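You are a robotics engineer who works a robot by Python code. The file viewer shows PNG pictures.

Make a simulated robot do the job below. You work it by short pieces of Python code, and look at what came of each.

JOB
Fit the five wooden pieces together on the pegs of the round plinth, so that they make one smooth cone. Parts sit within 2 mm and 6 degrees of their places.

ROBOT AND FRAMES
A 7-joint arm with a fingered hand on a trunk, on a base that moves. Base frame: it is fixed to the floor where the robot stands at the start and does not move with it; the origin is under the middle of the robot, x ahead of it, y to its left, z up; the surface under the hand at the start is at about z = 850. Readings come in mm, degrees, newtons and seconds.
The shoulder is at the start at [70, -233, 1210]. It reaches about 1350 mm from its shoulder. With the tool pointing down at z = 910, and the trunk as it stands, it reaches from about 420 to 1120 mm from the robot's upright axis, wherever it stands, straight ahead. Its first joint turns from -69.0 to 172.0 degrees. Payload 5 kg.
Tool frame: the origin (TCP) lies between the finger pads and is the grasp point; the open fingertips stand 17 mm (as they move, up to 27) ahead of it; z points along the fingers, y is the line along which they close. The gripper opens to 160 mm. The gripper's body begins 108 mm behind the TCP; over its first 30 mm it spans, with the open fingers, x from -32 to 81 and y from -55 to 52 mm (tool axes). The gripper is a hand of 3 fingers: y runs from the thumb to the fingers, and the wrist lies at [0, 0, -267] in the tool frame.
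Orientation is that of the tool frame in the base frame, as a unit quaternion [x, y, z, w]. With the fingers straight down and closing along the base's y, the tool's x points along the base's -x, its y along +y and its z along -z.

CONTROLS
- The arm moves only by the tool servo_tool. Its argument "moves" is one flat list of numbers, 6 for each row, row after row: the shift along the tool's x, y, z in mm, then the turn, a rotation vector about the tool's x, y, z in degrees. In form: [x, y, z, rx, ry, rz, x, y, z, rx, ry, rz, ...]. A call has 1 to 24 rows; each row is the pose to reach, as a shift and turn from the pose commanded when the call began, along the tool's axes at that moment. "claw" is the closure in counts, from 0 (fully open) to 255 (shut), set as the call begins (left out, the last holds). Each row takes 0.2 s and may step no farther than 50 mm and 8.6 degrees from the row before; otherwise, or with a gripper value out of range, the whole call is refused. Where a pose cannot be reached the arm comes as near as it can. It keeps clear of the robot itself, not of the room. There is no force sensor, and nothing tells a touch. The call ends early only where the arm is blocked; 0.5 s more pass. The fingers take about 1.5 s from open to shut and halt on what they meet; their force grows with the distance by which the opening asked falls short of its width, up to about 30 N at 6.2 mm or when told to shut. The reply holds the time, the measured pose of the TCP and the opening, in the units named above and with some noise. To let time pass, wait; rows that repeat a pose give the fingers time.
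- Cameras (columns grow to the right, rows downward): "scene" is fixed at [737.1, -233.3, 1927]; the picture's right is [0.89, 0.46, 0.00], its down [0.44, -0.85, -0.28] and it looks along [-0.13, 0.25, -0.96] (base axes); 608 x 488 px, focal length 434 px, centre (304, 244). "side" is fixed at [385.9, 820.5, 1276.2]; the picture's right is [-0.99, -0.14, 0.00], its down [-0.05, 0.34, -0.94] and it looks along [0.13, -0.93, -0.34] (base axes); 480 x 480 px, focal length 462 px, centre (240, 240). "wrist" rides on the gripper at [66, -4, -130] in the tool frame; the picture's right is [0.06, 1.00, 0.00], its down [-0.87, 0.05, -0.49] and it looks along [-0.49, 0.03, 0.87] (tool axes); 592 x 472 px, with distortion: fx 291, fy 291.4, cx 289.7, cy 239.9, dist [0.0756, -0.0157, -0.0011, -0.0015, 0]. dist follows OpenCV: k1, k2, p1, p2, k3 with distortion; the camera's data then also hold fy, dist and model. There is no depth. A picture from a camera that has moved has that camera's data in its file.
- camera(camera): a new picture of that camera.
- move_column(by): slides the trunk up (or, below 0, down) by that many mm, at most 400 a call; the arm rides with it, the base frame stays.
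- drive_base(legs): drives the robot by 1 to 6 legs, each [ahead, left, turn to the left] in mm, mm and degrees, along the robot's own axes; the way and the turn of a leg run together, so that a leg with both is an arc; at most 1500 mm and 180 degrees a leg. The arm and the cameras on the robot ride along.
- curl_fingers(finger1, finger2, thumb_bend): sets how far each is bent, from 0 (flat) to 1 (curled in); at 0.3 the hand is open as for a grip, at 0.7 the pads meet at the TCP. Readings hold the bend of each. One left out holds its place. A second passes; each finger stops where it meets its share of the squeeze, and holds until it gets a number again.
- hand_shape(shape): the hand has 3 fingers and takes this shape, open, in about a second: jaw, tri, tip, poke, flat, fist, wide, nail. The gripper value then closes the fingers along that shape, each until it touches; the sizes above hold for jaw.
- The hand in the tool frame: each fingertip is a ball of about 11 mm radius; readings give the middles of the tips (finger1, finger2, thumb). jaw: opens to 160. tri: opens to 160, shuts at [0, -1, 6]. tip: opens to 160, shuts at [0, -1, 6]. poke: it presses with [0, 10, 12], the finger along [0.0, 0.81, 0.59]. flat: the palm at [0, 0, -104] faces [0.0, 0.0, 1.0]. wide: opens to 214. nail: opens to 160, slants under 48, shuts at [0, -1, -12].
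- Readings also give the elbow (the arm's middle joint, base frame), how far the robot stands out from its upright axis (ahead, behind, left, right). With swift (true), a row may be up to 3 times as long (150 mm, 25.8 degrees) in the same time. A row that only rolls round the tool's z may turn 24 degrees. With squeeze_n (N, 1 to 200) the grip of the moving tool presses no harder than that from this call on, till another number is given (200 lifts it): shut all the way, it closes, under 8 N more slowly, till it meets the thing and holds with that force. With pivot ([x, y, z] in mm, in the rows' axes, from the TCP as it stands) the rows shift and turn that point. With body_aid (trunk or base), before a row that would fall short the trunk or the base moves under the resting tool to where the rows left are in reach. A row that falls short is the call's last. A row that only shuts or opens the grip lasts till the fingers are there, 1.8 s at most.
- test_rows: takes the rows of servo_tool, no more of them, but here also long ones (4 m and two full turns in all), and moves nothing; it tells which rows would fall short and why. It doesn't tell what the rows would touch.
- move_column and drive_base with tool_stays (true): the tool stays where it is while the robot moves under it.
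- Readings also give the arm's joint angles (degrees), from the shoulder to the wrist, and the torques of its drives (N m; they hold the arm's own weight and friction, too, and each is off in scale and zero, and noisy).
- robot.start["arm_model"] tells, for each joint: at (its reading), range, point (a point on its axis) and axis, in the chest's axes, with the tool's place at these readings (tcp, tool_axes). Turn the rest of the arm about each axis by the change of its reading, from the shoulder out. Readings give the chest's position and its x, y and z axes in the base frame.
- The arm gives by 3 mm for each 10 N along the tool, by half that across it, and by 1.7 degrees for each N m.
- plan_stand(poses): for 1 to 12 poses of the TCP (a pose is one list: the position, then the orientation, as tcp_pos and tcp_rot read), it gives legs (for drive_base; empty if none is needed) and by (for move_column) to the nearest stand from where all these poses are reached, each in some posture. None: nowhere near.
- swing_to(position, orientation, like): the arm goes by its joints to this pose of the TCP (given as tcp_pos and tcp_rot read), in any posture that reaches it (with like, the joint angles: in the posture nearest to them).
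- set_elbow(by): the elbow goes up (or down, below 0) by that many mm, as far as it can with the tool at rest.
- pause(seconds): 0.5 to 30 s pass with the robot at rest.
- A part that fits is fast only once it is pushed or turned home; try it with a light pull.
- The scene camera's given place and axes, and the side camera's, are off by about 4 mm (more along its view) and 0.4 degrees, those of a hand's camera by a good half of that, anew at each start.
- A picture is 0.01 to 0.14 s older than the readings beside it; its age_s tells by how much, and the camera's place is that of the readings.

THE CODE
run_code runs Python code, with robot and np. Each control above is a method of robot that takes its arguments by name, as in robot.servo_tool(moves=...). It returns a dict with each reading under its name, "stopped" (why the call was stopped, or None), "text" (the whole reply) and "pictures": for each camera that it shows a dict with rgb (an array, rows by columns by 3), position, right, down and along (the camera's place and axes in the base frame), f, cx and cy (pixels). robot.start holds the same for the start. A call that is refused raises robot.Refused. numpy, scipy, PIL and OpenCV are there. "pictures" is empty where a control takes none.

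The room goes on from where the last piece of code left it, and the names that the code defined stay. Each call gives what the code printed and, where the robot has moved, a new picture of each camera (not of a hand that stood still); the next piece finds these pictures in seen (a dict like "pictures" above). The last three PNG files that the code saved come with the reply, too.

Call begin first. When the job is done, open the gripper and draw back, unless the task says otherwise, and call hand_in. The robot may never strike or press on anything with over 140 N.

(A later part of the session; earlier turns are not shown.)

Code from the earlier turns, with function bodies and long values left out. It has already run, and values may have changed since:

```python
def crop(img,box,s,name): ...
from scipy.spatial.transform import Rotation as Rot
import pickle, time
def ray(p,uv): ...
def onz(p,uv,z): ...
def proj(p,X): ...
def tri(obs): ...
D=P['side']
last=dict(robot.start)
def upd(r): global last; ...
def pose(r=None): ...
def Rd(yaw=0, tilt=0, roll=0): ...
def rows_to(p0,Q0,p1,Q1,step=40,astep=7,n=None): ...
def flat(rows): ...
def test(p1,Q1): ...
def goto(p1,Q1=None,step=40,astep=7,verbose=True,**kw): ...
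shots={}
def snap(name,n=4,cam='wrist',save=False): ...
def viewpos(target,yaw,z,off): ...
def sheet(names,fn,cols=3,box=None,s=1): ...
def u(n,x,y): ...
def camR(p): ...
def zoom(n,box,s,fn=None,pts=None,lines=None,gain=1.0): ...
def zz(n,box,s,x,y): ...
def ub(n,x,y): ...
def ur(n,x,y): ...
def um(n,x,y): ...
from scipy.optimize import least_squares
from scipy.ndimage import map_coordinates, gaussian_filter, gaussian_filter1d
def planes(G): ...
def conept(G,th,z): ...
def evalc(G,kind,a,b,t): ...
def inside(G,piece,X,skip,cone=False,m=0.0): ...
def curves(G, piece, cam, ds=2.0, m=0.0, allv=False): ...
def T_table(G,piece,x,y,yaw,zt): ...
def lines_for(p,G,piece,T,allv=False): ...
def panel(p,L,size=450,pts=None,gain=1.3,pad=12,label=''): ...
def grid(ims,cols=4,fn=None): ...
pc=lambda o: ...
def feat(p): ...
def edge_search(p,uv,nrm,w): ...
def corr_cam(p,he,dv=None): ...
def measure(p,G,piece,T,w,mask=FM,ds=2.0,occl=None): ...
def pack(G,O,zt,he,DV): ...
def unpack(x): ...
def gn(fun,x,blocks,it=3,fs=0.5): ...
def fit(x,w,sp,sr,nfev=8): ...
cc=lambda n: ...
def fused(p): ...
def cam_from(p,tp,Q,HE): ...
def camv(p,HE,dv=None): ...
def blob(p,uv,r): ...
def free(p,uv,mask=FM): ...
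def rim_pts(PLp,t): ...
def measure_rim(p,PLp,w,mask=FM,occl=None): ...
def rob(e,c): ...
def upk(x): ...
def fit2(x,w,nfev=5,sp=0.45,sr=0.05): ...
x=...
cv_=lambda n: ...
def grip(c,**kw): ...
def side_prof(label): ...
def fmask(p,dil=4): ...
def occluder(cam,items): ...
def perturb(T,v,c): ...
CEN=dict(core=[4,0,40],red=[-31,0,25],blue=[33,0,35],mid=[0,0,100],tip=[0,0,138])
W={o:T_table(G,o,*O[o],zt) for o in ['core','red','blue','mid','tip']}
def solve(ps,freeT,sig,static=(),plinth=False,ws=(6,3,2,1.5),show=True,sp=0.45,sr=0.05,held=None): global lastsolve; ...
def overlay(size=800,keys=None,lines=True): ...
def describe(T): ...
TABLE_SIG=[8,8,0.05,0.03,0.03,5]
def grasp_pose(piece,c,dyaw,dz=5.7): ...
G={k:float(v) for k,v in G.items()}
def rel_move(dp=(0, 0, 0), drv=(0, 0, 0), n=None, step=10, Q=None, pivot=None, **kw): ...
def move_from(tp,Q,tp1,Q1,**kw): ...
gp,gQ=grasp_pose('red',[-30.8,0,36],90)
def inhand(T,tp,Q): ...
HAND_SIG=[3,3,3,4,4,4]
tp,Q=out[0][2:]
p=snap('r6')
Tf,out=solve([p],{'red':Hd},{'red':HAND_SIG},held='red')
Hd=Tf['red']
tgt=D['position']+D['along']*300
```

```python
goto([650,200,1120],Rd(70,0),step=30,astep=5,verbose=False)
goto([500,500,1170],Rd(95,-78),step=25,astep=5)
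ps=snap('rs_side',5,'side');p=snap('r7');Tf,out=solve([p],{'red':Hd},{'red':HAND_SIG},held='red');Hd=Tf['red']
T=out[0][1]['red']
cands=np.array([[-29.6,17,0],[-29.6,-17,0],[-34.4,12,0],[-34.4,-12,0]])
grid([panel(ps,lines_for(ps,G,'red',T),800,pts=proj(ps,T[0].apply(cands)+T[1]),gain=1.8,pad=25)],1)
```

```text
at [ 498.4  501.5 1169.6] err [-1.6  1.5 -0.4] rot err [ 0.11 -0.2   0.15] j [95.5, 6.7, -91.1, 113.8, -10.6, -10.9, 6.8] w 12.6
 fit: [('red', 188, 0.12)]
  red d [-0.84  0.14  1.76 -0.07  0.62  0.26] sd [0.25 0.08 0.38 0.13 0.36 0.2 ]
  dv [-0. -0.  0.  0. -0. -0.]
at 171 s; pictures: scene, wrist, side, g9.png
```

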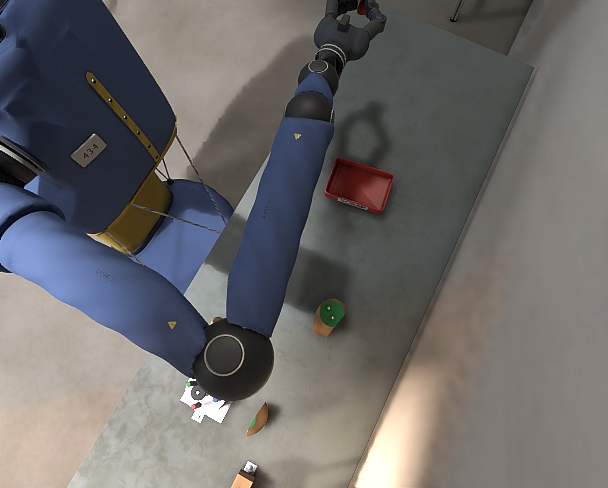

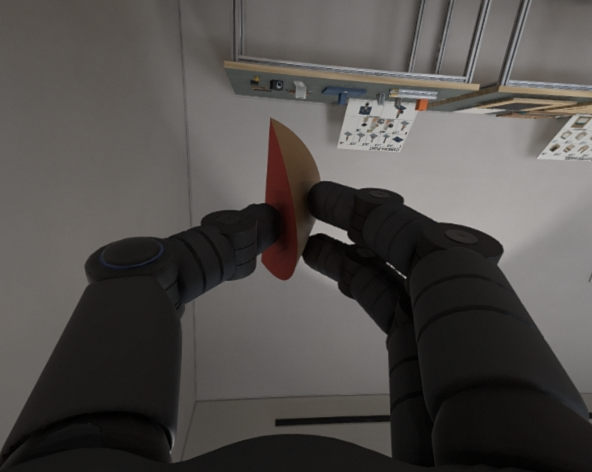

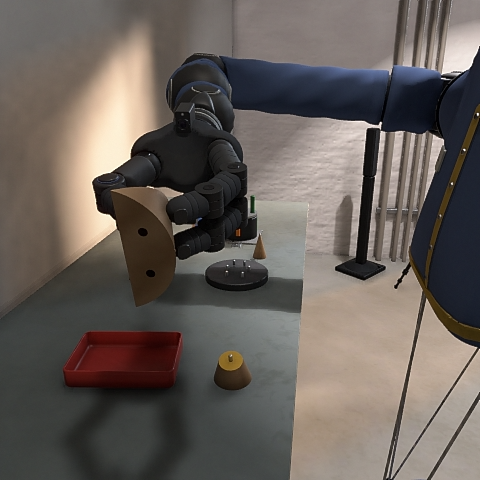

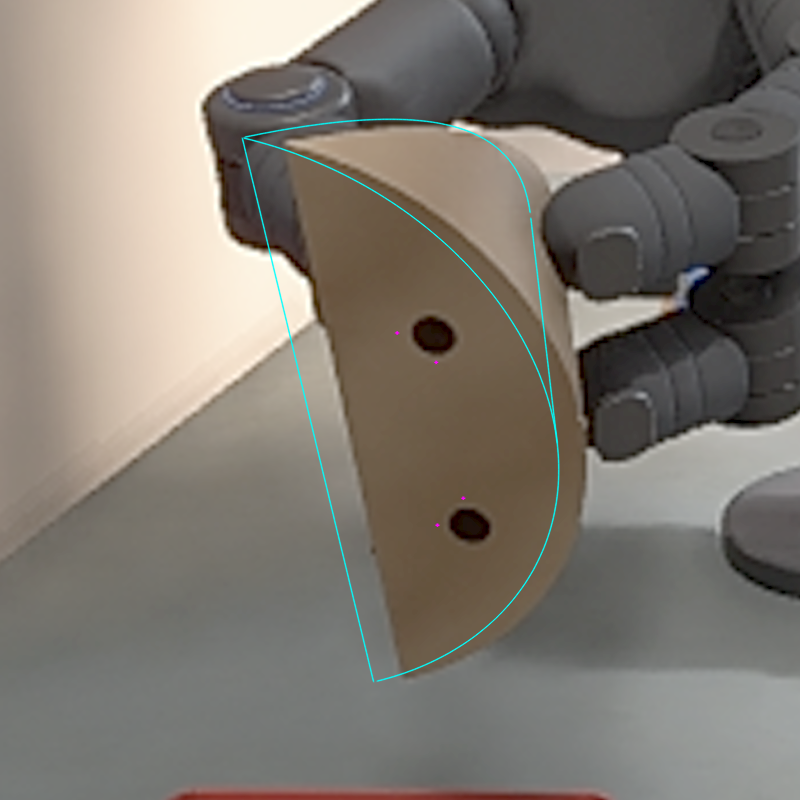

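```python
GAM=[1.0]
def edge_search(p,uv,nrm,w):
    F=feat(p); s=np.arange(-w-3,w+3.01,0.25)
    key='lin%.2f'%GAM[0]
    if key not in p: p[key]=(p['rgb']/255.)**GAM[0]
    Li=p[key]
    tg=np.c_[-nrm[:,1],nrm[:,0]]
    prof=0;pl=0
    for o in(-0.7,0,0.7):
        Pq=uv[:,None,:]+s[None,:,None]*nrm[:,None,:]+o*tg[:,None,:]
        prof=prof+np.stack([map_coordinates(F[...,c],[Pq[...,1],Pq[...,0]],order=1,mode='nearest') for c in range(3)],-1)/3
        pl=pl+np.stack([map_coordinates(Li[...,c],[Pq[...,1],Pq[...,0]],order=1,mode='nearest') for c in range(3)],-1)/3
    g=np.linalg.norm(gaussian_filter1d(prof,2.6,axis=1,order=1,mode='nearest'),axis=2)*4
    gw=g*np.exp(-0.5*(s/(w*0.9))**2)[None]; gw[:,np.abs(s)>w]=0
    pk=np.zeros_like(gw,bool); pk[:,1:-1]=(g[:,1:-1]>=g[:,:-2])&(g[:,1:-1]>=g[:,2:]); gw=gw*pk
    i=np.clip(gw.argmax(1),6,len(s)-7);k=np.arange(len(i)); ok=(gw.max(1)>0)&(g[k,i]>0.035); st=g[k,i]
    g2=np.linalg.norm(gaussian_filter1d(pl,2.6,axis=1,order=1,mode='nearest'),axis=2)
    win=np.abs(np.arange(len(s))[None]-i[:,None])<=5
    i2=np.clip((g2*win).argmax(1),1,len(s)-2); ok&=np.abs(i2-i)<5
    a,b,c=g2[k,i2-1],g2[k,i2],g2[k,i2+1]; off=s[i2]+0.25*np.clip(0.5*(a-c)/(a-2*b+c-1e-15),-1,1)
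    return uv+off[:,None]*nrm,ok,st
for g_ in (1.0,1.6,2.2):
    GAM[0]=g_; print('gamma',g_)
    for n in ['r4','r5','r6','r7']:
        Tf,out=solve([shots[n]],{'red':Hd},{'red':HAND_SIG},held='red',show=False,ws=(3,2,1.5))
        print(n,Tf['red'][0].apply(CEN['red'])+Tf['red'][1],(Tf['red'][0]*Hd[0].inv()).as_rotvec(degrees=True))
```

```text
gamma 1.0
r4 [-1.07  1.6  17.27] [-0.27 -0.75 -1.02]
r5 [-1.19  1.19 17.29] [ 0.94 -1.15 -0.5 ]
r6 [-1.3   1.3  17.59] [ 0.02 -0.76 -0.26]
r7 [-1.53  1.36 18.45] [ 0.16 -0.08 -0.02]
gamma 1.6
r4 [-1.32  1.62 17.49] [-0.3  -0.67 -0.89]
r5 [-1.29  1.21 17.28] [ 0.9  -1.16 -0.43]
r6 [-1.29  1.3  17.46] [ 0.02 -0.77 -0.26]
r7 [-1.37  1.36 18.11] [ 0.19 -0.15 -0.05]
gamma 2.2
r4 [-1.45  1.59 17.59] [-0.26 -0.62 -0.82]
r5 [-1.42  1.2  17.34] [ 0.88 -1.12 -0.29]
r6 [-1.36  1.31 17.45] [-0.02 -0.75 -0.23]
r7 [-1.23  1.36 17.84] [ 0.21 -0.22 -0.07]
at 171 s; pictures: none, as the robot has not moved
```

```python
GAM[0]=2.2
Gsave=dict(G)
for w in (2,1.5):
    s,M=fit2(x,w);x=s.x
d=upk(x)
for k in ['G','O','zt','HE','PL','PG']: print(k,d[k] if k!='G' else {a:round(float(v),3) for a,v in d[k].items()})
print(np.array(list(d['DV'].values())).std(0))
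```

```text
w 2 n 8251 rms 0.23575398624609914
w 1.5 n 8130 rms 0.22608772489782086
G {'R': 49.98, 'H': 190.04, 'db': 24.819, 'sb': -0.003, 'pr': 179.932, 'dr': 13.909, 'sr': 0.26, 'pg': -0.443, 'zg': 82.044, 'sg': 0.306, 'zy': 124.193}
O {'core': array([734.5 , -91.16, -12.87]), 'core0': array([682.45, -95.14, -11.8 ]), 'red': array([875.02, -51.64, -40.3 ]), 'blue': array([ 662.24, -374.23,   -2.9 ]), 'mid': array([485.97, 256.29, -89.6 ]), 'tip': array([ 499.66, -229.77,    0.  ])}
zt 849.1175889416041
HE [ 3.49  0.01 -4.06  0.04 -0.   -0.04]
PL [ 535.96 -101.44  863.43   69.9 ]
PG [[ 509.55 -107.59  875.41]
 [ 523.24 -135.7   875.41]
 [ 547.2  -135.97  875.41]
 [ 557.45 -104.05  875.41]
 [ 552.76  -72.05  875.41]
 [ 518.86  -71.66  875.41]]
[0.32 0.43 0.34 0.02 0.01 0.02]
at 171 s; pictures: none, as the robot has not moved
```

```python
G=dict(R=50.,H=190.,db=24.9,sb=0.,pr=180.,dr=13.9,sr=0.262,pg=0.,zg=82.05,sg=0.306,zy=124.2)
O=d['O'];zt=d['zt'];HE=d['HE'];PLp=d['PL'];PG=d['PG'];DV=d['DV'];pickle.dump(d,open('fit.pkl','wb'))
for o in ['core','blue','mid','tip']: W[o]=T_table(G,o,*O[o],zt)
def fit_fixed(ps,piece,T0,ws=(8,5,3,2),sig=(10,10,10,2,2,2)):
    x=np.zeros(6)
    for w in ws:
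        ms=measure(ps,G,piece,perturb(T0,x,CEN[piece]),w,mask=None,ds=1.5)
        X=np.vstack([evalc(G,*m[:4]) for m in ms]);q=np.vstack([m[4] for m in ms]);nr=np.vstack([m[5] for m in ms])
        def res(x):
            Rr,t=perturb(T0,x,CEN[piece]);return np.r_[rob(((proj(ps,Rr.apply(X)+t)-q)*nr).sum(1),max(.35,w/5))/0.7,x/np.array(sig)]
        x=least_squares(res,x).x
    return perturb(T0,x,CEN[piece]),x
def holes(ps,T,guess,plane=(np.array([0,0,1.]),0.)):
    g=((ps['rgb']/255.)**2.2).mean(2);res=[]
    for h in guess:
        c=np.array(h,float);n,dd=plane
        for it in range(4):
            xs=np.arange(-7,7.01,0.2);X,Y=np.meshgrid(xs+c[0],xs+c[1]);Z=(dd-n[0]*X-n[1]*Y)/n[2]
            uv=proj(ps,T[0].apply(np.c_[X.ravel(),Y.ravel(),Z.ravel()])+T[1]);V=map_coordinates(g,[uv[:,1],uv[:,0]],order=1).reshape(X.shape)
            r=np.hypot(X-c[0],Y-c[1]);bg=np.median(V[(r>5.3)&(r<6.5)]);lo=V[r<4].min()
            m=(V<(bg+lo)/2)&(r<5.5);c[:2]=X[m].mean(),Y[m].mean()
        res.append((c[:2].copy(),2*np.sqrt(m.sum()*0.04/np.pi)))
    return res
Tf,out=solve([shots['r7']],{'red':Hd},{'red':HAND_SIG},held='red');Hd=Tf['red']
T=out[0][1]['red'];T0=(T[0],T[1]+D['right']*5.5)
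Ts,xx=fit_fixed(ps,'red',T0);print(xx)
print(holes(ps,Ts,cands[:2]))
grid([panel(ps,lines_for(ps,G,'red',Ts),800,pts=proj(ps,Ts[0].apply(cands[:2])+Ts[1]),gain=1.8,pad=25)],1)
a1=np.degrees(np.arctan2(*(PG[2]-PG[1])[[1,0]]));a2=np.degrees(np.arctan2(*(PG[4]-PG[5])[[1,0]]));m1=(PG[1]+PG[2])/2;m2=(PG[4]+PG[5])/2
print(a1,a2,np.degrees(np.arctan2(*(m1-m2)[[1,0]])),m1,m2)
```

```text
fit: [('red', 181, 0.04)]
  red d [ 1.01 -0.03 -1.5   0.09 -0.67 -0.22] sd [0.23 0.07 0.35 0.11 0.32 0.18]
  dv [ 0.  0. -0.  0. -0. -0.]
[ 2.71 -4.15 -2.24 -0.08 -0.02 -0.11]
[(array([-29.95,  17.03]), np.float64(6.540707049173007)), (array([-29.87, -17.09]), np.float64(6.5872607117507))]
-0.6394278622358651 -0.6558845549817387 -90.53244600310276 [ 535.22 -135.83  875.41] [535.81 -71.85 875.41]
at 171 s; pictures: g10.png
```

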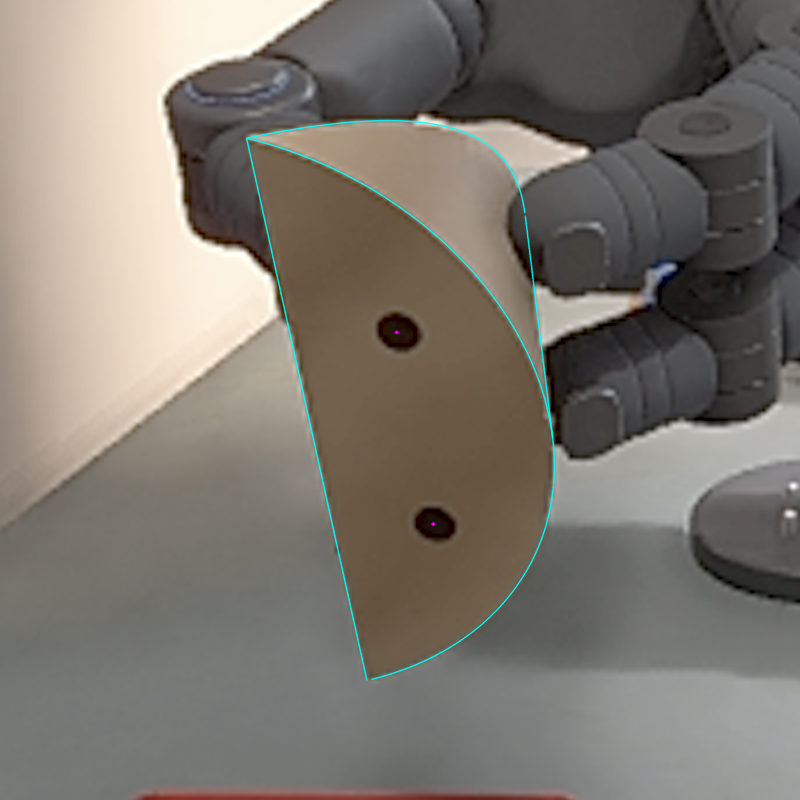

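```python
CONE=(Rot.from_euler('z',-90.6,degrees=True),np.array([535.9,-101.5,864.1]))
del W['red']
def tool_for(Hd,T,up=0,off=(0,0,0)):
    Q=T[0]*Hd[0].inv(); return T[1]+[0,0,up]+CONE[0].apply(off)-Q.apply(Hd[1]),Q
HOLES=dict(red=[[-30,17,0],[-30,-17,0]],blue=[[34,12,0],[34,-12,0]],core=[[6,-26,0],[2,22,0]],tip=[[0,0,124.2]])
def report(piece,T):
    Rr=CONE[0].inv()*T[0];t=CONE[0].inv().apply(T[1]-CONE[1]);h=np.array(HOLES[piece],float)
    e=Rr.apply(h)+t-h
    print('  holes err (cone axes)',e.round(2).tolist(),'rot',Rr.as_rotvec(degrees=True),'w',last['grip_width'],'tq',last['joint torques'])
    return e,Rr.as_rotvec(degrees=True)
placed=[]
_k=[0]
def look(piece,static=(),show=False,sig=(1,1,1,1.5,1.5,1.5),ws=(4,2,1.5)):
    global Hd,cur
    _k[0]+=1;p=snap(f'k{_k[0]}')
    Tf,out=solve([p],{piece:Hd},{piece:sig},static=list(placed)+list(static),plinth=True,held=piece,show=show,ws=ws,sp=0.7)
    dd=Tf[piece][0].apply(CEN[piece])+Tf[piece][1]-Hd[0].apply(CEN[piece])-Hd[1]
    print('  in-hand change',dd,(Tf[piece][0]*Hd[0].inv()).as_rotvec(degrees=True))
    Hd=Tf[piece];cur=(out[0][2],out[0][3],out[0][1][piece])
    return report(piece,cur[2])
goto([540,250,1150],Rd(70,-20),step=25,astep=5,verbose=False)
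tp1,Q1=tool_for(Hd,CONE,120)
goto(tp1,Q1,step=25,astep=5)
tp1,Q1=tool_for(Hd,CONE,30)
goto(tp1,Q1,step=15)
look('red',static=['tip','core'],show=True)
grid(overlay(900),1)
```

```text
at [ 536.2  -73.  1026.8] err [ 1.13 -0.78 -0.4 ] rot err [ 0.07 -0.53  0.24] j [125.5, 31.2, -106.1, 133.0, -70.7, 22.8, 99.6] w 12.4
at [534.3 -71.4 937. ] err [-0.77  0.82 -0.2 ] rot err [-0.16  0.04 -0.22] j [118.5, 29.5, -110.6, 133.9, -68.2, 13.0, 101.0] w 12.4
 fit: [('tip', 79, 0.11), ('core', 294, 0.12), ('red', 145, 0.09), ('rim', 28, 0.35), ('peg', 6, 0.42)]
  red d [-0.24  0.09  0.4  -0.05 -0.18  0.24] sd [0.28 0.09 0.39 0.15 0.32 0.2 ]
  dv [ 0.41  0.85  0.46  0.01 -0.03 -0.  ]
  in-hand change [-0.24  0.09  0.4 ] [-0.05 -0.18  0.24]
  holes err (cone axes) [[-0.76, 1.06, 29.69], [-1.02, 1.06, 29.59]] rot [ 0.17 -0.14 -0.45] w 12.4 tq [39.53, -3.68, 15.31, -3.33, -0.02, 0.03, 0.28]
at 181 s; pictures: scene, wrist, side, g11.png
```

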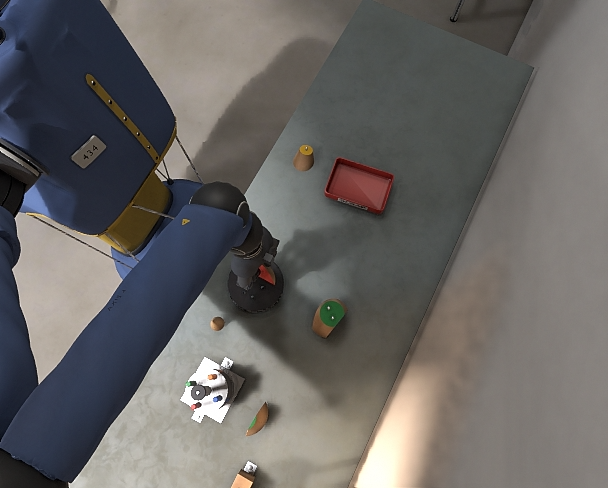

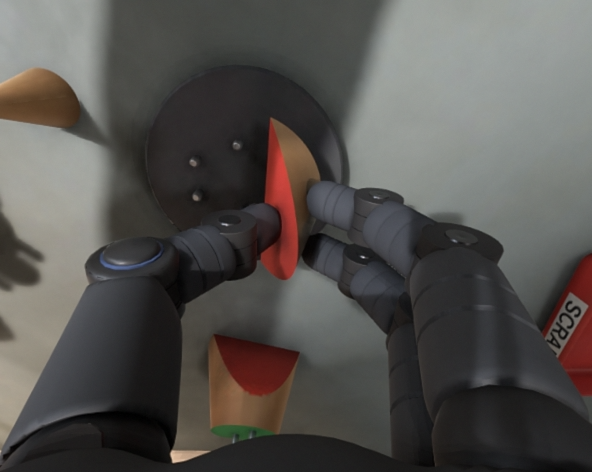

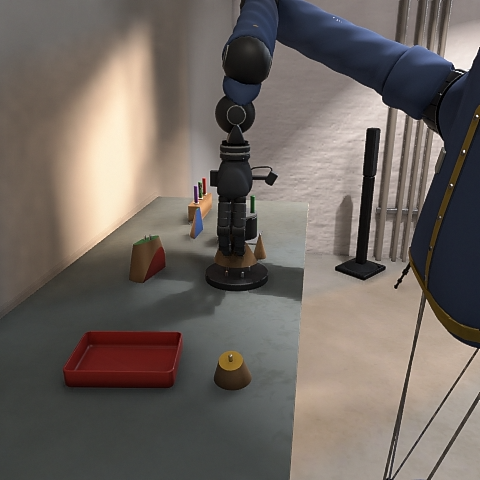

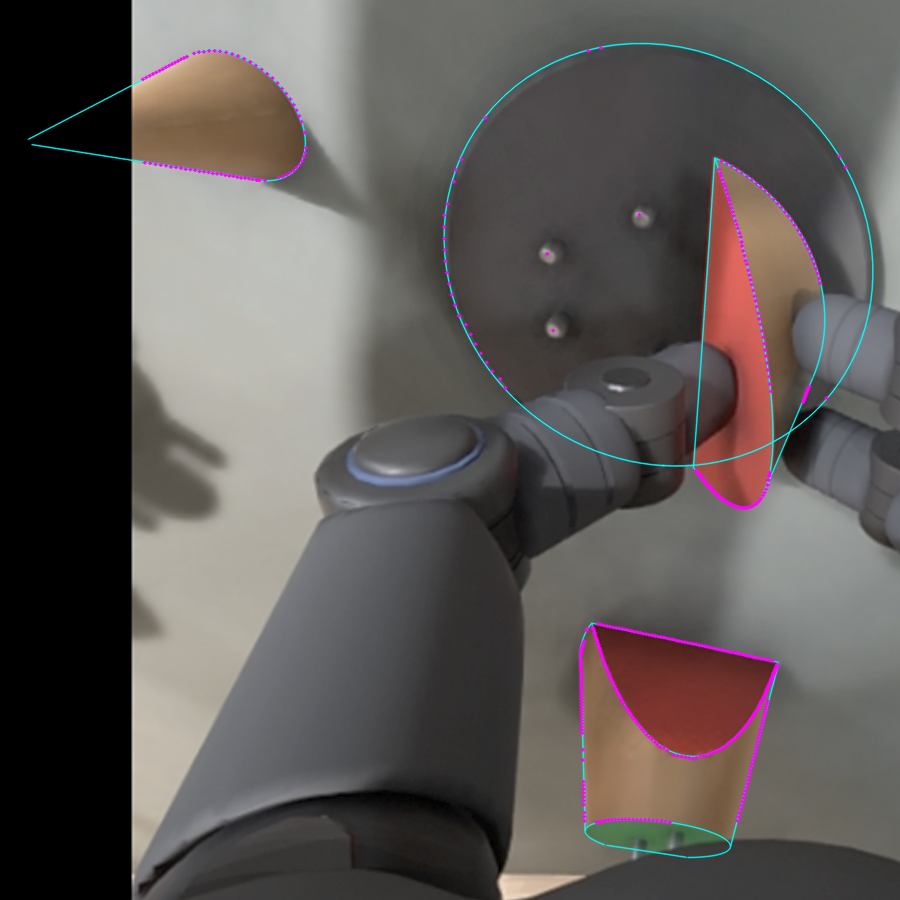

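```python
def step_to(piece,up,gain=1.0,off=(0,0,0),rgain=None,T=None,**kw):
    tp,Q,Tc=cur;T=T or CONE
    h=np.mean(HOLES[piece],0);hw=Tc[0].apply(h)+Tc[1];ht=T[0].apply(h)+T[1]+[0,0,up]+CONE[0].apply(off)
    dp=ht-hw;dp[:2]*=gain;rv=(T[0]*Tc[0].inv()).as_rotvec(degrees=True)*(gain if rgain is None else rgain)
    print('cmd',CONE[0].inv().apply(dp),CONE[0].inv().apply(rv))
    return rel_move(dp,rv,Q=Q,pivot=Q.inv().apply(hw-tp),step=4,**kw)
for up in (24,19,16,15):
    step_to('red',up); look('red',static=['tip','core'],sig=(.3,.3,.3,.5,.5,.5))
```

```text
cmd [ 0.89 -1.06 -5.64] [-0.17  0.14  0.45]
  in-hand change [-0.   -0.01  0.04] [ 0.02  0.   -0.  ]
  holes err (cone axes) [[-0.12, -0.1, 23.55], [-0.07, -0.1, 23.58]] rot [-0.06  0.36  0.09] w 12.4 tq [39.68, -2.49, 14.98, -2.92, 0.07, 0.15, 0.3]
cmd [ 0.09  0.1  -4.57] [ 0.06 -0.36 -0.09]
  in-hand change [-0.02 -0.    0.03] [ 0.08 -0.01  0.07]
  holes err (cone axes) [[0.42, 0.12, 19.01], [0.44, 0.12, 19.23]] rot [-0.37 -0.28  0.02] w 12.4 tq [39.16, -2.5, 14.95, -2.91, -0.02, 0.09, 0.27]
cmd [-0.43 -0.12 -3.12] [ 0.37  0.28 -0.02]
  in-hand change [ 0.   -0.02  0.  ] [0.04 0.01 0.  ]
  holes err (cone axes) [[-0.08, -0.45, 15.85], [-0.07, -0.45, 15.86]] rot [-0.01 -0.04  0.03] w 12.4 tq [39.93, -2.65, 15.05, -3.37, 0.06, 0.03, 0.24]
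cmd [ 0.07  0.45 -0.85] [ 0.01  0.04 -0.03]
  in-hand change [-0.01  0.    0.01] [-0.   -0.    0.02]
  holes err (cone axes) [[-0.04, 0.23, 15.62], [-0.06, 0.23, 15.65]] rot [-0.05 -0.08 -0.04] w 12.4 tq [39.81, -2.88, 15.46, -3.09, 0.01, -0.05, 0.18]
at 185 s; pictures: scene, wrist, side
```

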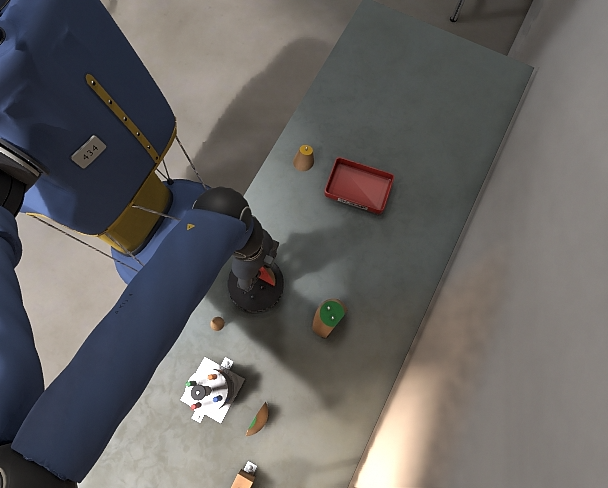

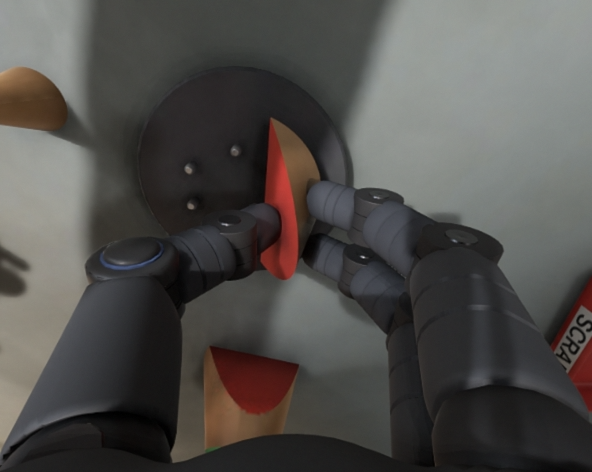

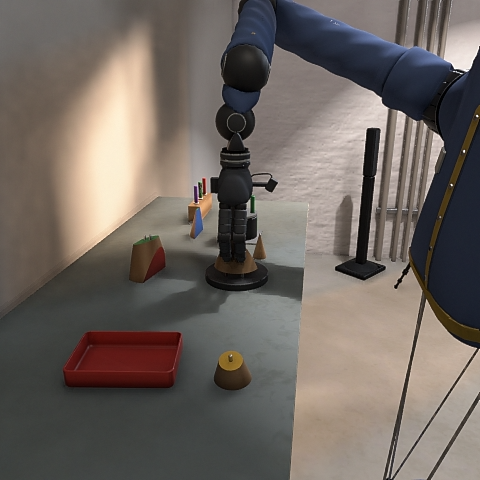

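```python
for up in (12.5,10,7.5):
    step_to('red',up,gain=0.5); e,rv=look('red',static=['tip','core'],sig=(.5,.5,.5,1,1,1))
    if e[:,2].mean()-up>1.3: print('lag');break
```

```text
cmd [ 0.02 -0.12 -3.14] [0.03 0.04 0.02]
  in-hand change [-0.01 -0.01  0.04] [0.03 0.03 0.01]
  holes err (cone axes) [[-0.77, 0.3, 12.29], [-0.79, 0.3, 12.33]] rot [-0.08 -0.05 -0.03] w 12.4 tq [39.6, -2.83, 15.59, -3.57, 0.05, 0.08, 0.19]
cmd [ 0.39 -0.15 -2.31] [0.04 0.02 0.02]
  in-hand change [ 0.01 -0.02 -0.02] [ 0.05 -0.12  0.04]
  holes err (cone axes) [[-0.2, 0.08, 8.87], [-0.25, 0.08, 8.79]] rot [ 0.12 -0.18 -0.09] w 12.4 tq [39.42, -2.53, 15.01, -2.84, -0.02, 0.07, 0.25]
cmd [ 0.11 -0.04 -1.33] [-0.06  0.09  0.04]
  in-hand change [-0.05  0.01  0.02] [ 0.05 -0.27  0.03]
  holes err (cone axes) [[-0.32, 0.04, 7.33], [-0.37, 0.04, 7.1]] rot [ 0.38 -0.21 -0.1 ] w 12.4 tq [39.3, -3.03, 14.84, -2.78, 0.07, 0.11, 0.21]
at 188 s; pictures: scene, wrist, side
```

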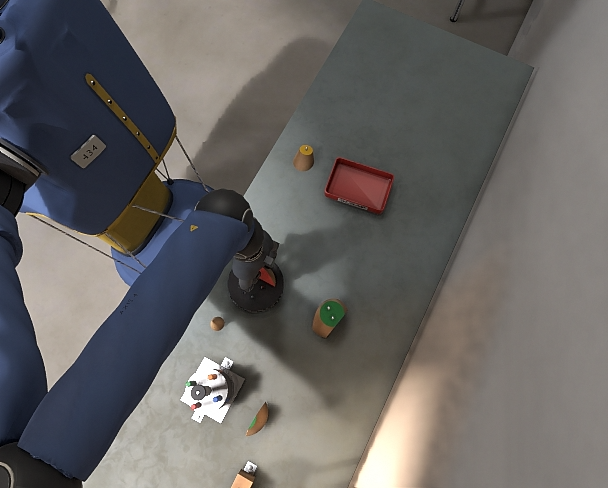

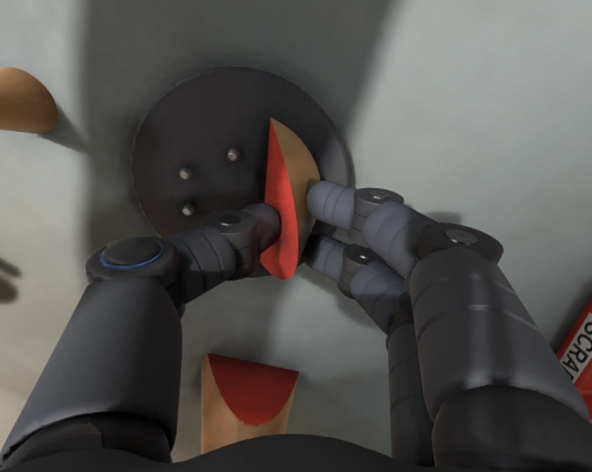

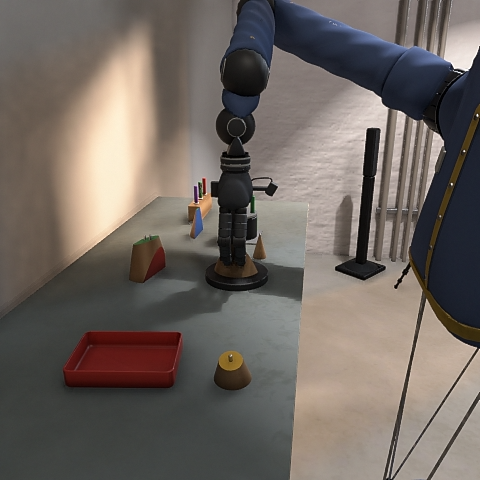

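```python
for up in (4.5,2,0,-1):
    step_to('red',up,gain=0.4); e,rv=look('red',static=['tip','core'],sig=(.5,.5,.5,1,1,1))
    if e[:,2].mean()-up>1.3 or last['joint torques'][0]<37: print('lag');break
```

```text
cmd [ 0.14 -0.02 -2.72] [-0.15  0.08  0.04]
  in-hand change [ 0.04 -0.02 -0.01] [0.06 0.13 0.04]
  holes err (cone axes) [[-0.17, 0.52, 4.87], [-0.26, 0.52, 4.72]] rot [ 0.26 -0.27 -0.15] w 12.4 tq [39.96, -3.12, 15.25, -2.9, 0.1, -0.01, 0.29]
cmd [ 0.09 -0.21 -2.79] [-0.11  0.11  0.06]
  in-hand change [ 0.   -0.02 -0.02] [ 0.11 -0.01  0.03]
  holes err (cone axes) [[-0.03, 0.34, 2.5], [-0.12, 0.34, 2.51]] rot [-0.02  0.15 -0.16] w 12.4 tq [39.55, -2.78, 15.6, -2.85, 0.14, 0.11, 0.32]
cmd [ 0.03 -0.13 -2.5 ] [ 0.01 -0.06  0.06]
  in-hand change [-0.14 -0.03 -0.01] [ 0.19 -0.27  0.06]
  holes err (cone axes) [[-0.31, 0.04, 0.58], [-0.45, 0.04, 0.41]] rot [ 0.28 -0.05 -0.23] w 12.4 tq [38.76, -2.94, 14.72, -1.94, 0.24, 0.39, 0.25]
cmd [ 0.15 -0.01 -1.49] [-0.11  0.02  0.09]
  in-hand change [-0.14  0.14 -0.17] [0.01 0.19 0.04]
  holes err (cone axes) [[-0.25, 0.09, 0.3], [-0.4, 0.09, 0.23]] rot [ 0.12 -0.03 -0.26] w 12.4 tq [37.39, -2.72, 12.91, -1.71, -0.1, 0.44, 0.21]
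at 192 s; pictures: scene, wrist, side
```

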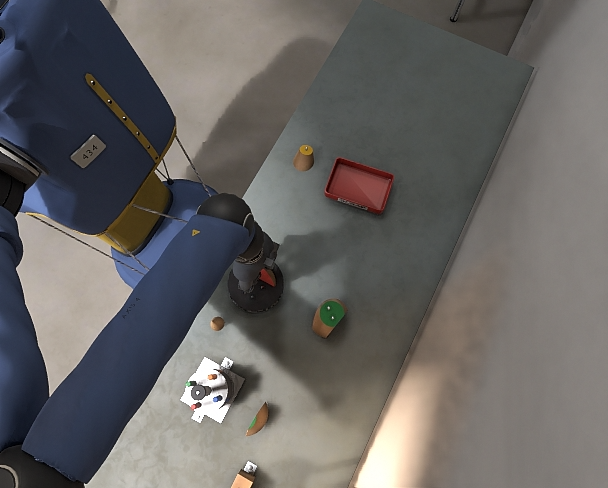

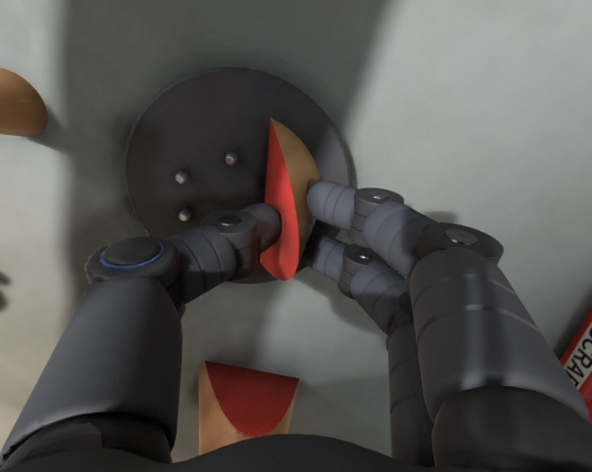

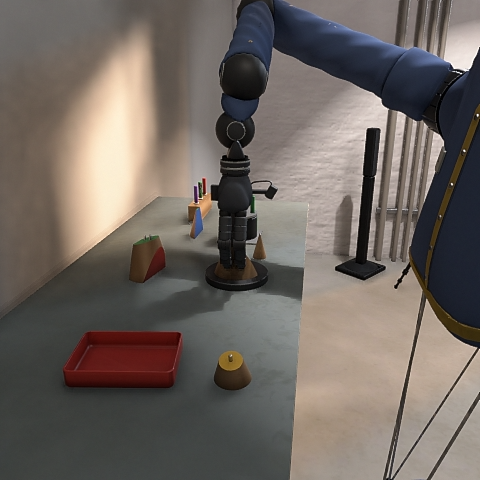

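```python
rel_move([0,0,0.8])
grip(195)
rel_move([0,0,70],step=12)
W['red']=cur[2]
p=snap('r_done');Tf,out=solve([p],{'red':W['red']},{'red':[2,2,2,2,2,2]},static=['core','tip'],plinth=True)
W.update(Tf);report('red',W['red']);placed=['red']
```

```text
claw 195 w 38.7 [0.61, 0.61, 0.61] [[14.9, 29.6, 6.3], [-15.0, 29.3, 6.2], [-0.1, -30.2, 5.2]]
 fit: [('core', 397, 0.1), ('tip', 118, 0.12), ('red', 150, 0.07), ('rim', 47, 0.23), ('peg', 8, 0.31)]
  red d [-0.07 -0.2  -0.1  -0.12 -0.09 -0.04] sd [0.42 0.17 0.91 0.18 0.53 0.27]
  dv [-0.36  0.2  -0.66  0.01  0.01  0.02]
  holes err (cone axes) [[0.02, 0.06, 0.23], [-0.16, 0.06, 0.11]] rot [ 0.21 -0.15 -0.3 ] w 39.2 tq [37.48, -3.86, 15.0, -4.37, 0.11, 0.03, 0.23]
at 196 s; pictures: scene, wrist, side
```

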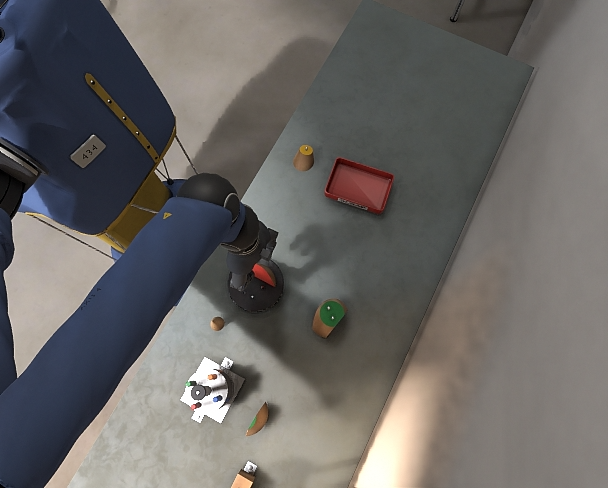

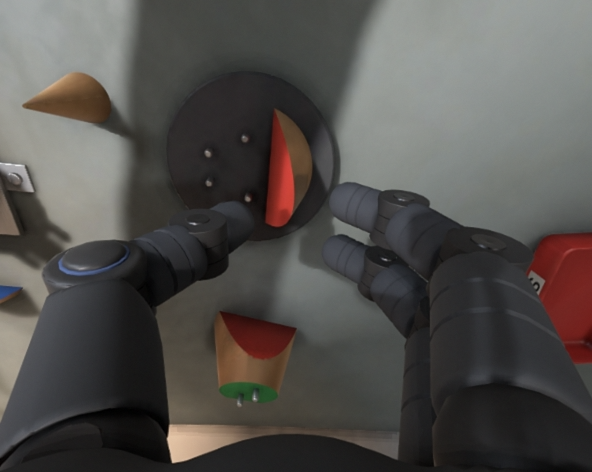

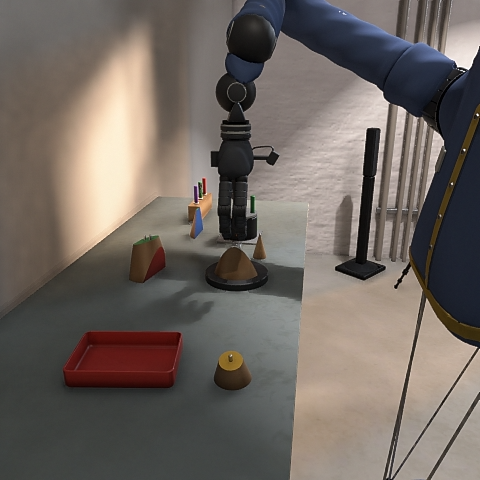

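```python
p0_,Q0_=pose()
goto(p0_+[0,0,70],Q0_,verbose=False)
gp,gQ=grasp_pose('blue',[31.85,0,44],90);print(gp,gQ.apply([0,1,0]))
print(test(gp+[0,0,150],gQ)[:200])
goto(gp+[0,0,150],gQ)
print(test(gp,gQ)[:200])
p=snap('b1')
Tf,out=solve([p],{'blue':W['blue']},{'blue':TABLE_SIG});print(describe(W['blue']),describe(Tf['blue']))
grid(overlay(600,keys=['blue']),1)
```

```text
[ 693.55 -375.81  898.82] [-1.    0.05  0.  ]
every row is in reach
fingertips at the last pose, as now bent (base frame): [[666.0, -389.0, 1046.0], [668.0, -359.0, 1046.0], [728.0, -377.0, 1047.0]]
at [ 696.9 -375.8 1052.1] err [3.35 0.01 3.28] rot err [0.25 0.07 0.14] j [137.2, 48.7, -131.6, 111.0, -76.5, 25.9, -32.8] w 39.2
every row is in reach
fingertips at the last pose, as now bent (base frame): [[663.0, -390.0, 892.0], [665.0, -360.0, 892.0], [725.0, -378.0, 894.0]]
 fit: [('blue', 173, 0.13)]
  blue d [ 0.32 -0.73 -0.   -0.    0.01 -0.22] sd [0.48 0.51 0.05 0.03 0.03 0.24]
  dv [-0.    0.    0.11  0.   -0.02  0.  ]
origin [ 662.24 -374.23  849.12] yaw -2.90 lean [0. 0.] origin [ 662.56 -374.83  849.12] yaw -3.12 lean [0.01 0.  ]
at 200 s; pictures: scene, wrist, side, g12.png
```

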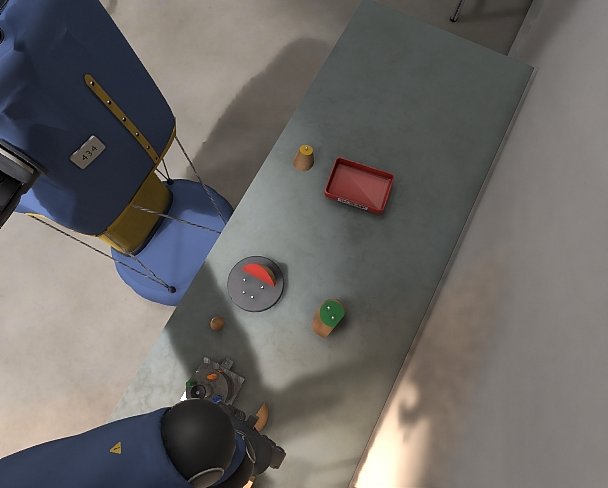

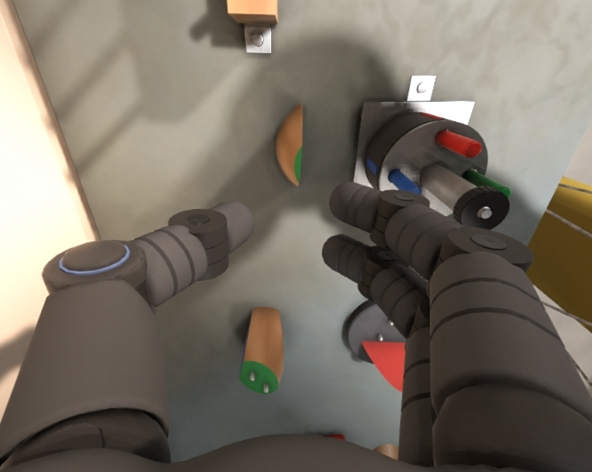

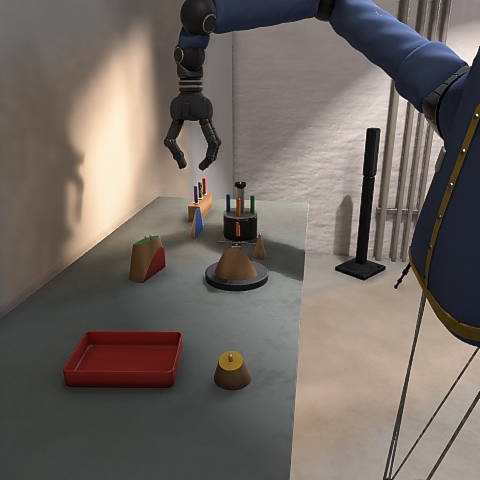

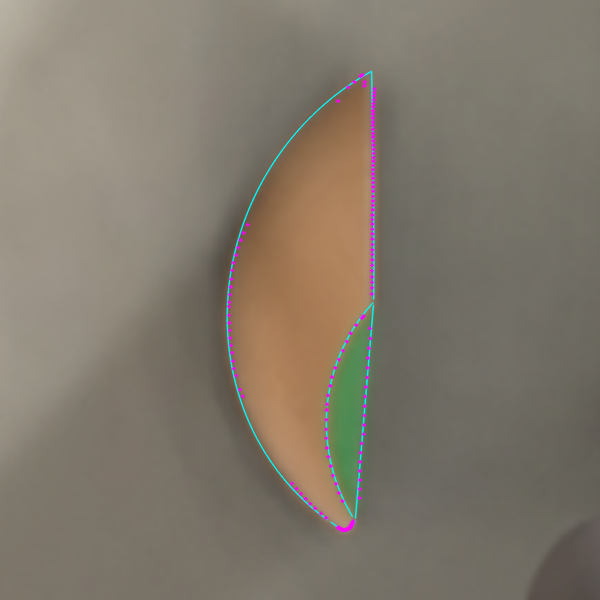

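```python
def loc(static,name=None,sp=1.0,plinth=False):
    _k[0]+=1;p=snap(name or f'k{_k[0]}');Tf,out=solve([p],{},{},static=static,sp=sp,plinth=plinth);return out[0][2:]
tp,Q=out[0][2:]
grip(200)
move_from(tp,Q,gp+[0,0,55],gQ,step=15)
p=snap('b2');Tf,out=solve([shots['b1'],p],{'blue':W['blue']},{'blue':TABLE_SIG});W.update(Tf);tp,Q=out[1][2:]
gp,gQ=grasp_pose('blue',[31.85,0,44],90)
print('err',tp-gp,(Q*gQ.inv()).as_rotvec(degrees=True))
```

```text
claw 200 w 33.4 [0.61, 0.62, 0.62] [[15.0, 27.3, 7.0], [-14.2, 27.1, 6.0], [-0.2, -28.6, 5.1]]
 fit: [('blue', 171, 0.13), ('blue', 161, 0.13)]
  blue d [ 0.31 -0.16 -0.   -0.    0.02 -0.18] sd [0.33 0.36 0.05 0.03 0.03 0.15]
  dv [ 0.01 -0.43  0.03 -0.   -0.02 -0.  ]
err [-0.95  0.58 54.98] [ 0.01 -0.02  0.17]
at 204 s; pictures: scene, wrist, side
```

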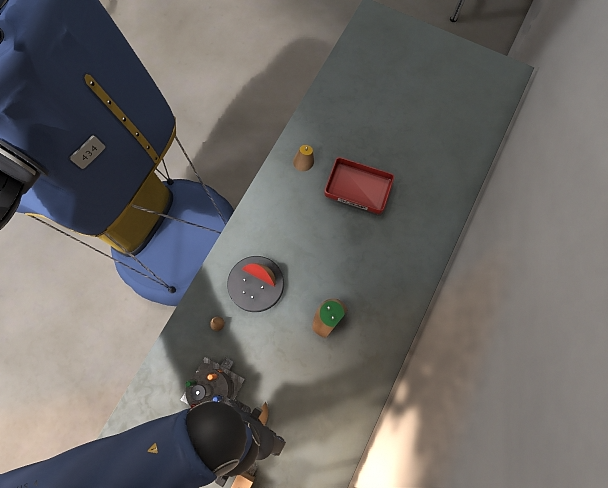

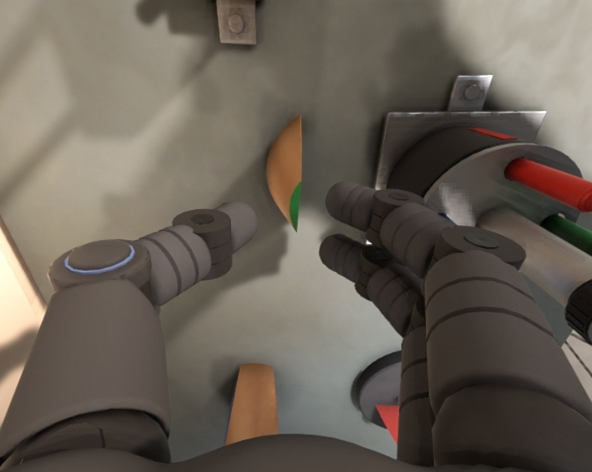

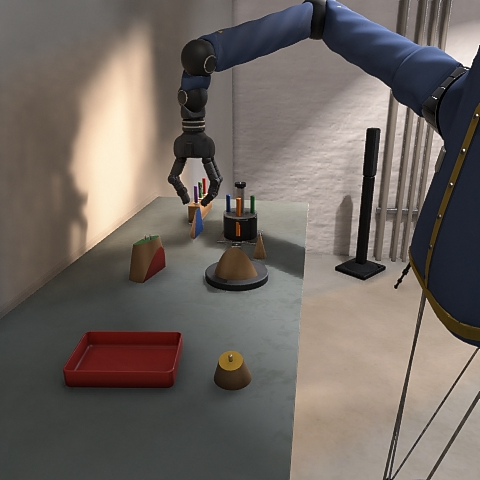

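```python
move_from(tp,Q,gp,gQ,step=10)
tp,Q=loc(['blue']);print('err tool',Q.inv().apply(tp-gp),(Q*gQ.inv()).as_rotvec(degrees=True))
if np.abs(Q.inv().apply(tp-gp))[:2].max()>0.6:
    move_from(tp,Q,gp,gQ);tp,Q=loc(['blue']);print('err tool',Q.inv().apply(tp-gp),(Q*gQ.inv()).as_rotvec(degrees=True))
if np.abs(Q.inv().apply(tp-gp)).max()<1.5:
    Hd=inhand(W['blue'],tp,Q)
    grip(255,squeeze_n=5)
    p=snap('b4');Tf,out=solve([p],{'blue':Hd},{'blue':HAND_SIG},held='blue')
    print(describe(out[0][1]['blue']))
    grid(overlay(keys=['blue']),1)
```

```text
fit: [('blue', 173, 0.11)]
  dv [ 0.07 -0.22  0.66  0.   -0.01 -0.01]
err tool [ 0.78 -0.98 -0.39] [ 0.11 -0.03  0.14]
 fit: [('blue', 171, 0.12)]
  dv [ 0.06 -0.24  0.55  0.01 -0.01 -0.01]
err tool [-0.2  -0.15 -0.23] [0.06 0.03 0.19]
claw 255 w 9.1 [0.68, 0.67, 0.68] [[15.0, 14.3, 6.8], [-15.2, 16.1, 7.1], [0.1, -17.3, 5.3]]
 fit: [('blue', 93, 0.12)]
  blue d [-0.28  0.34  1.18 -0.22  0.78 -2.15] sd [0.48 0.1  1.48 0.19 0.53 0.32]
  dv [-0. -0. -0.  0.  0.  0.]
origin [ 662.04 -375.48  847.6 ] yaw -0.93 lean [0.26 0.77]
at 209 s; pictures: scene, wrist, side, g13.png
```

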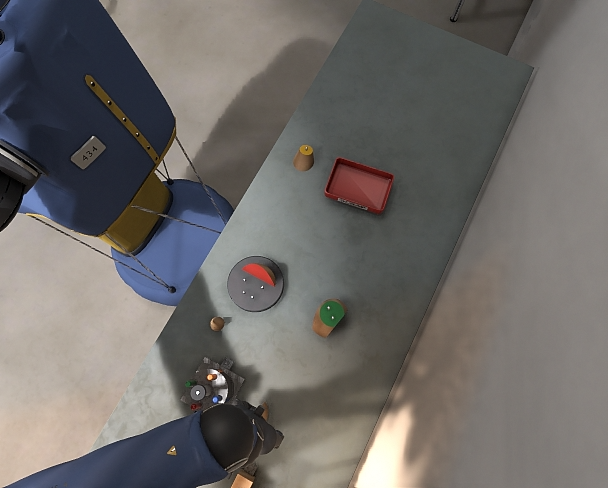

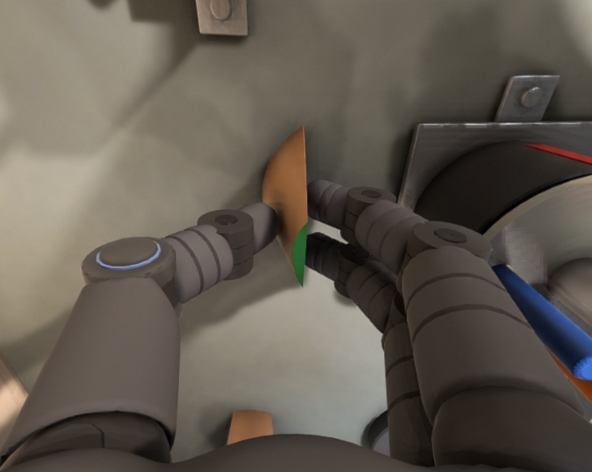

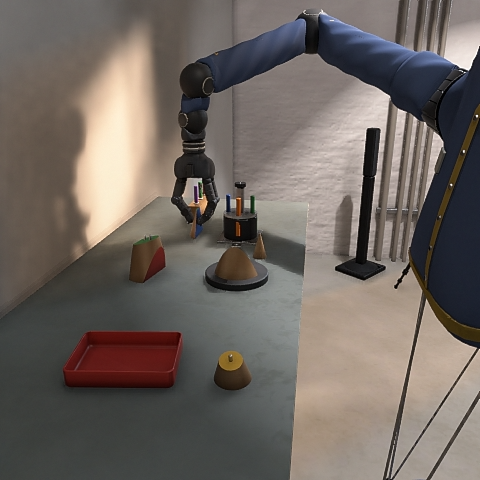

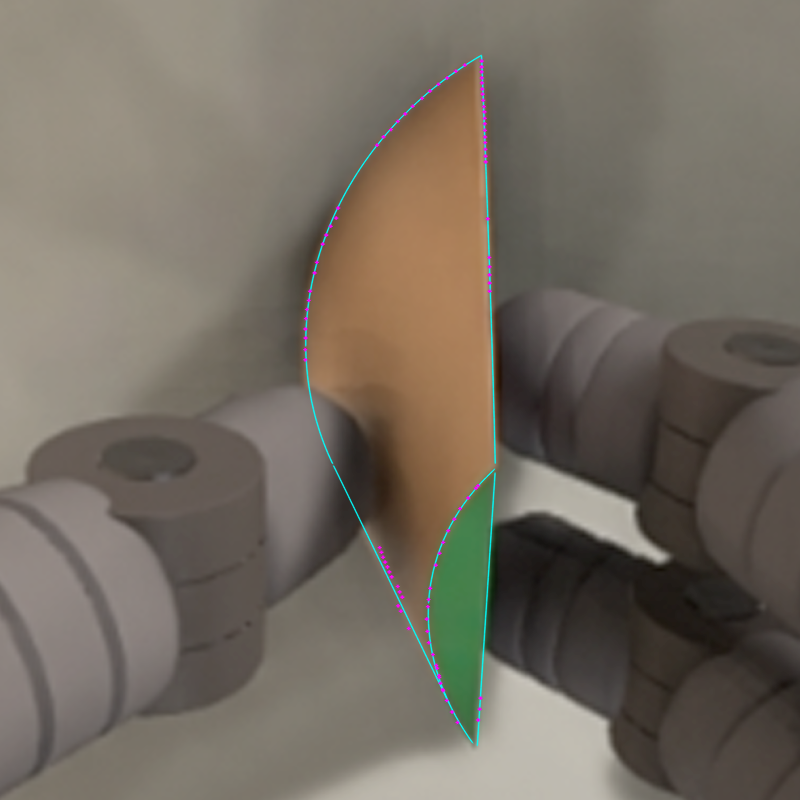

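```python
_fm=fmask
def fmask(p,dil=1): return _fm(p,dil)
Hd0=Hd
Tf,out=solve([shots['b4']],{'blue':Hd0},{'blue':[0.7,2,0.3,3,0.4,4]},held='blue');Hd=Tf['blue']
grip(255,squeeze_n=10)
rel_move([0,0,24],step=8)
p=snap('b5');Tf,out=solve([p],{'blue':Hd},{'blue':[.7,1,.4,2,1,2]},held='blue');Hd=Tf['blue']
rel_move([0,0,170],step=25)
p=snap('b6');Tf,out=solve([p],{'blue':Hd},{'blue':[.7,1,.4,2,1,2]},held='blue');Hd=Tf['blue']
print(describe(out[0][1]['blue']),last['grip_width'])
grid(overlay(keys=['blue']),1)
```

```text
fit: [('blue', 109, 0.15)]
  blue d [ 0.03  0.25 -0.03 -0.18  0.21 -2.09] sd [0.18 0.08 0.29 0.13 0.24 0.22]
  dv [-0.  0. -0. -0. -0. -0.]
claw 255 w 9.9 [0.68, 0.67, 0.67] [[15.0, 14.3, 6.8], [-14.5, 16.4, 5.5], [0.1, -17.3, 5.3]]
 fit: [('blue', 135, 0.11)]
  blue d [-0.1   0.03  0.14 -0.66 -0.18  0.4 ] sd [0.18 0.08 0.38 0.13 0.27 0.2 ]
  dv [ 0.  0. -0.  0.  0.  0.]
 fit: [('blue', 134, 0.09)]
  blue d [ 0.06 -0.06  0.09  0.01  0.06  0.19] sd [0.18 0.06 0.37 0.12 0.26 0.17]
  dv [ 0.  0. -0. -0.  0. -0.]
origin [ 661.26 -373.53 1042.63] yaw -1.63 lean [0.84 0.08] 10.1
at 214 s; pictures: scene, wrist, side, g14.png
```

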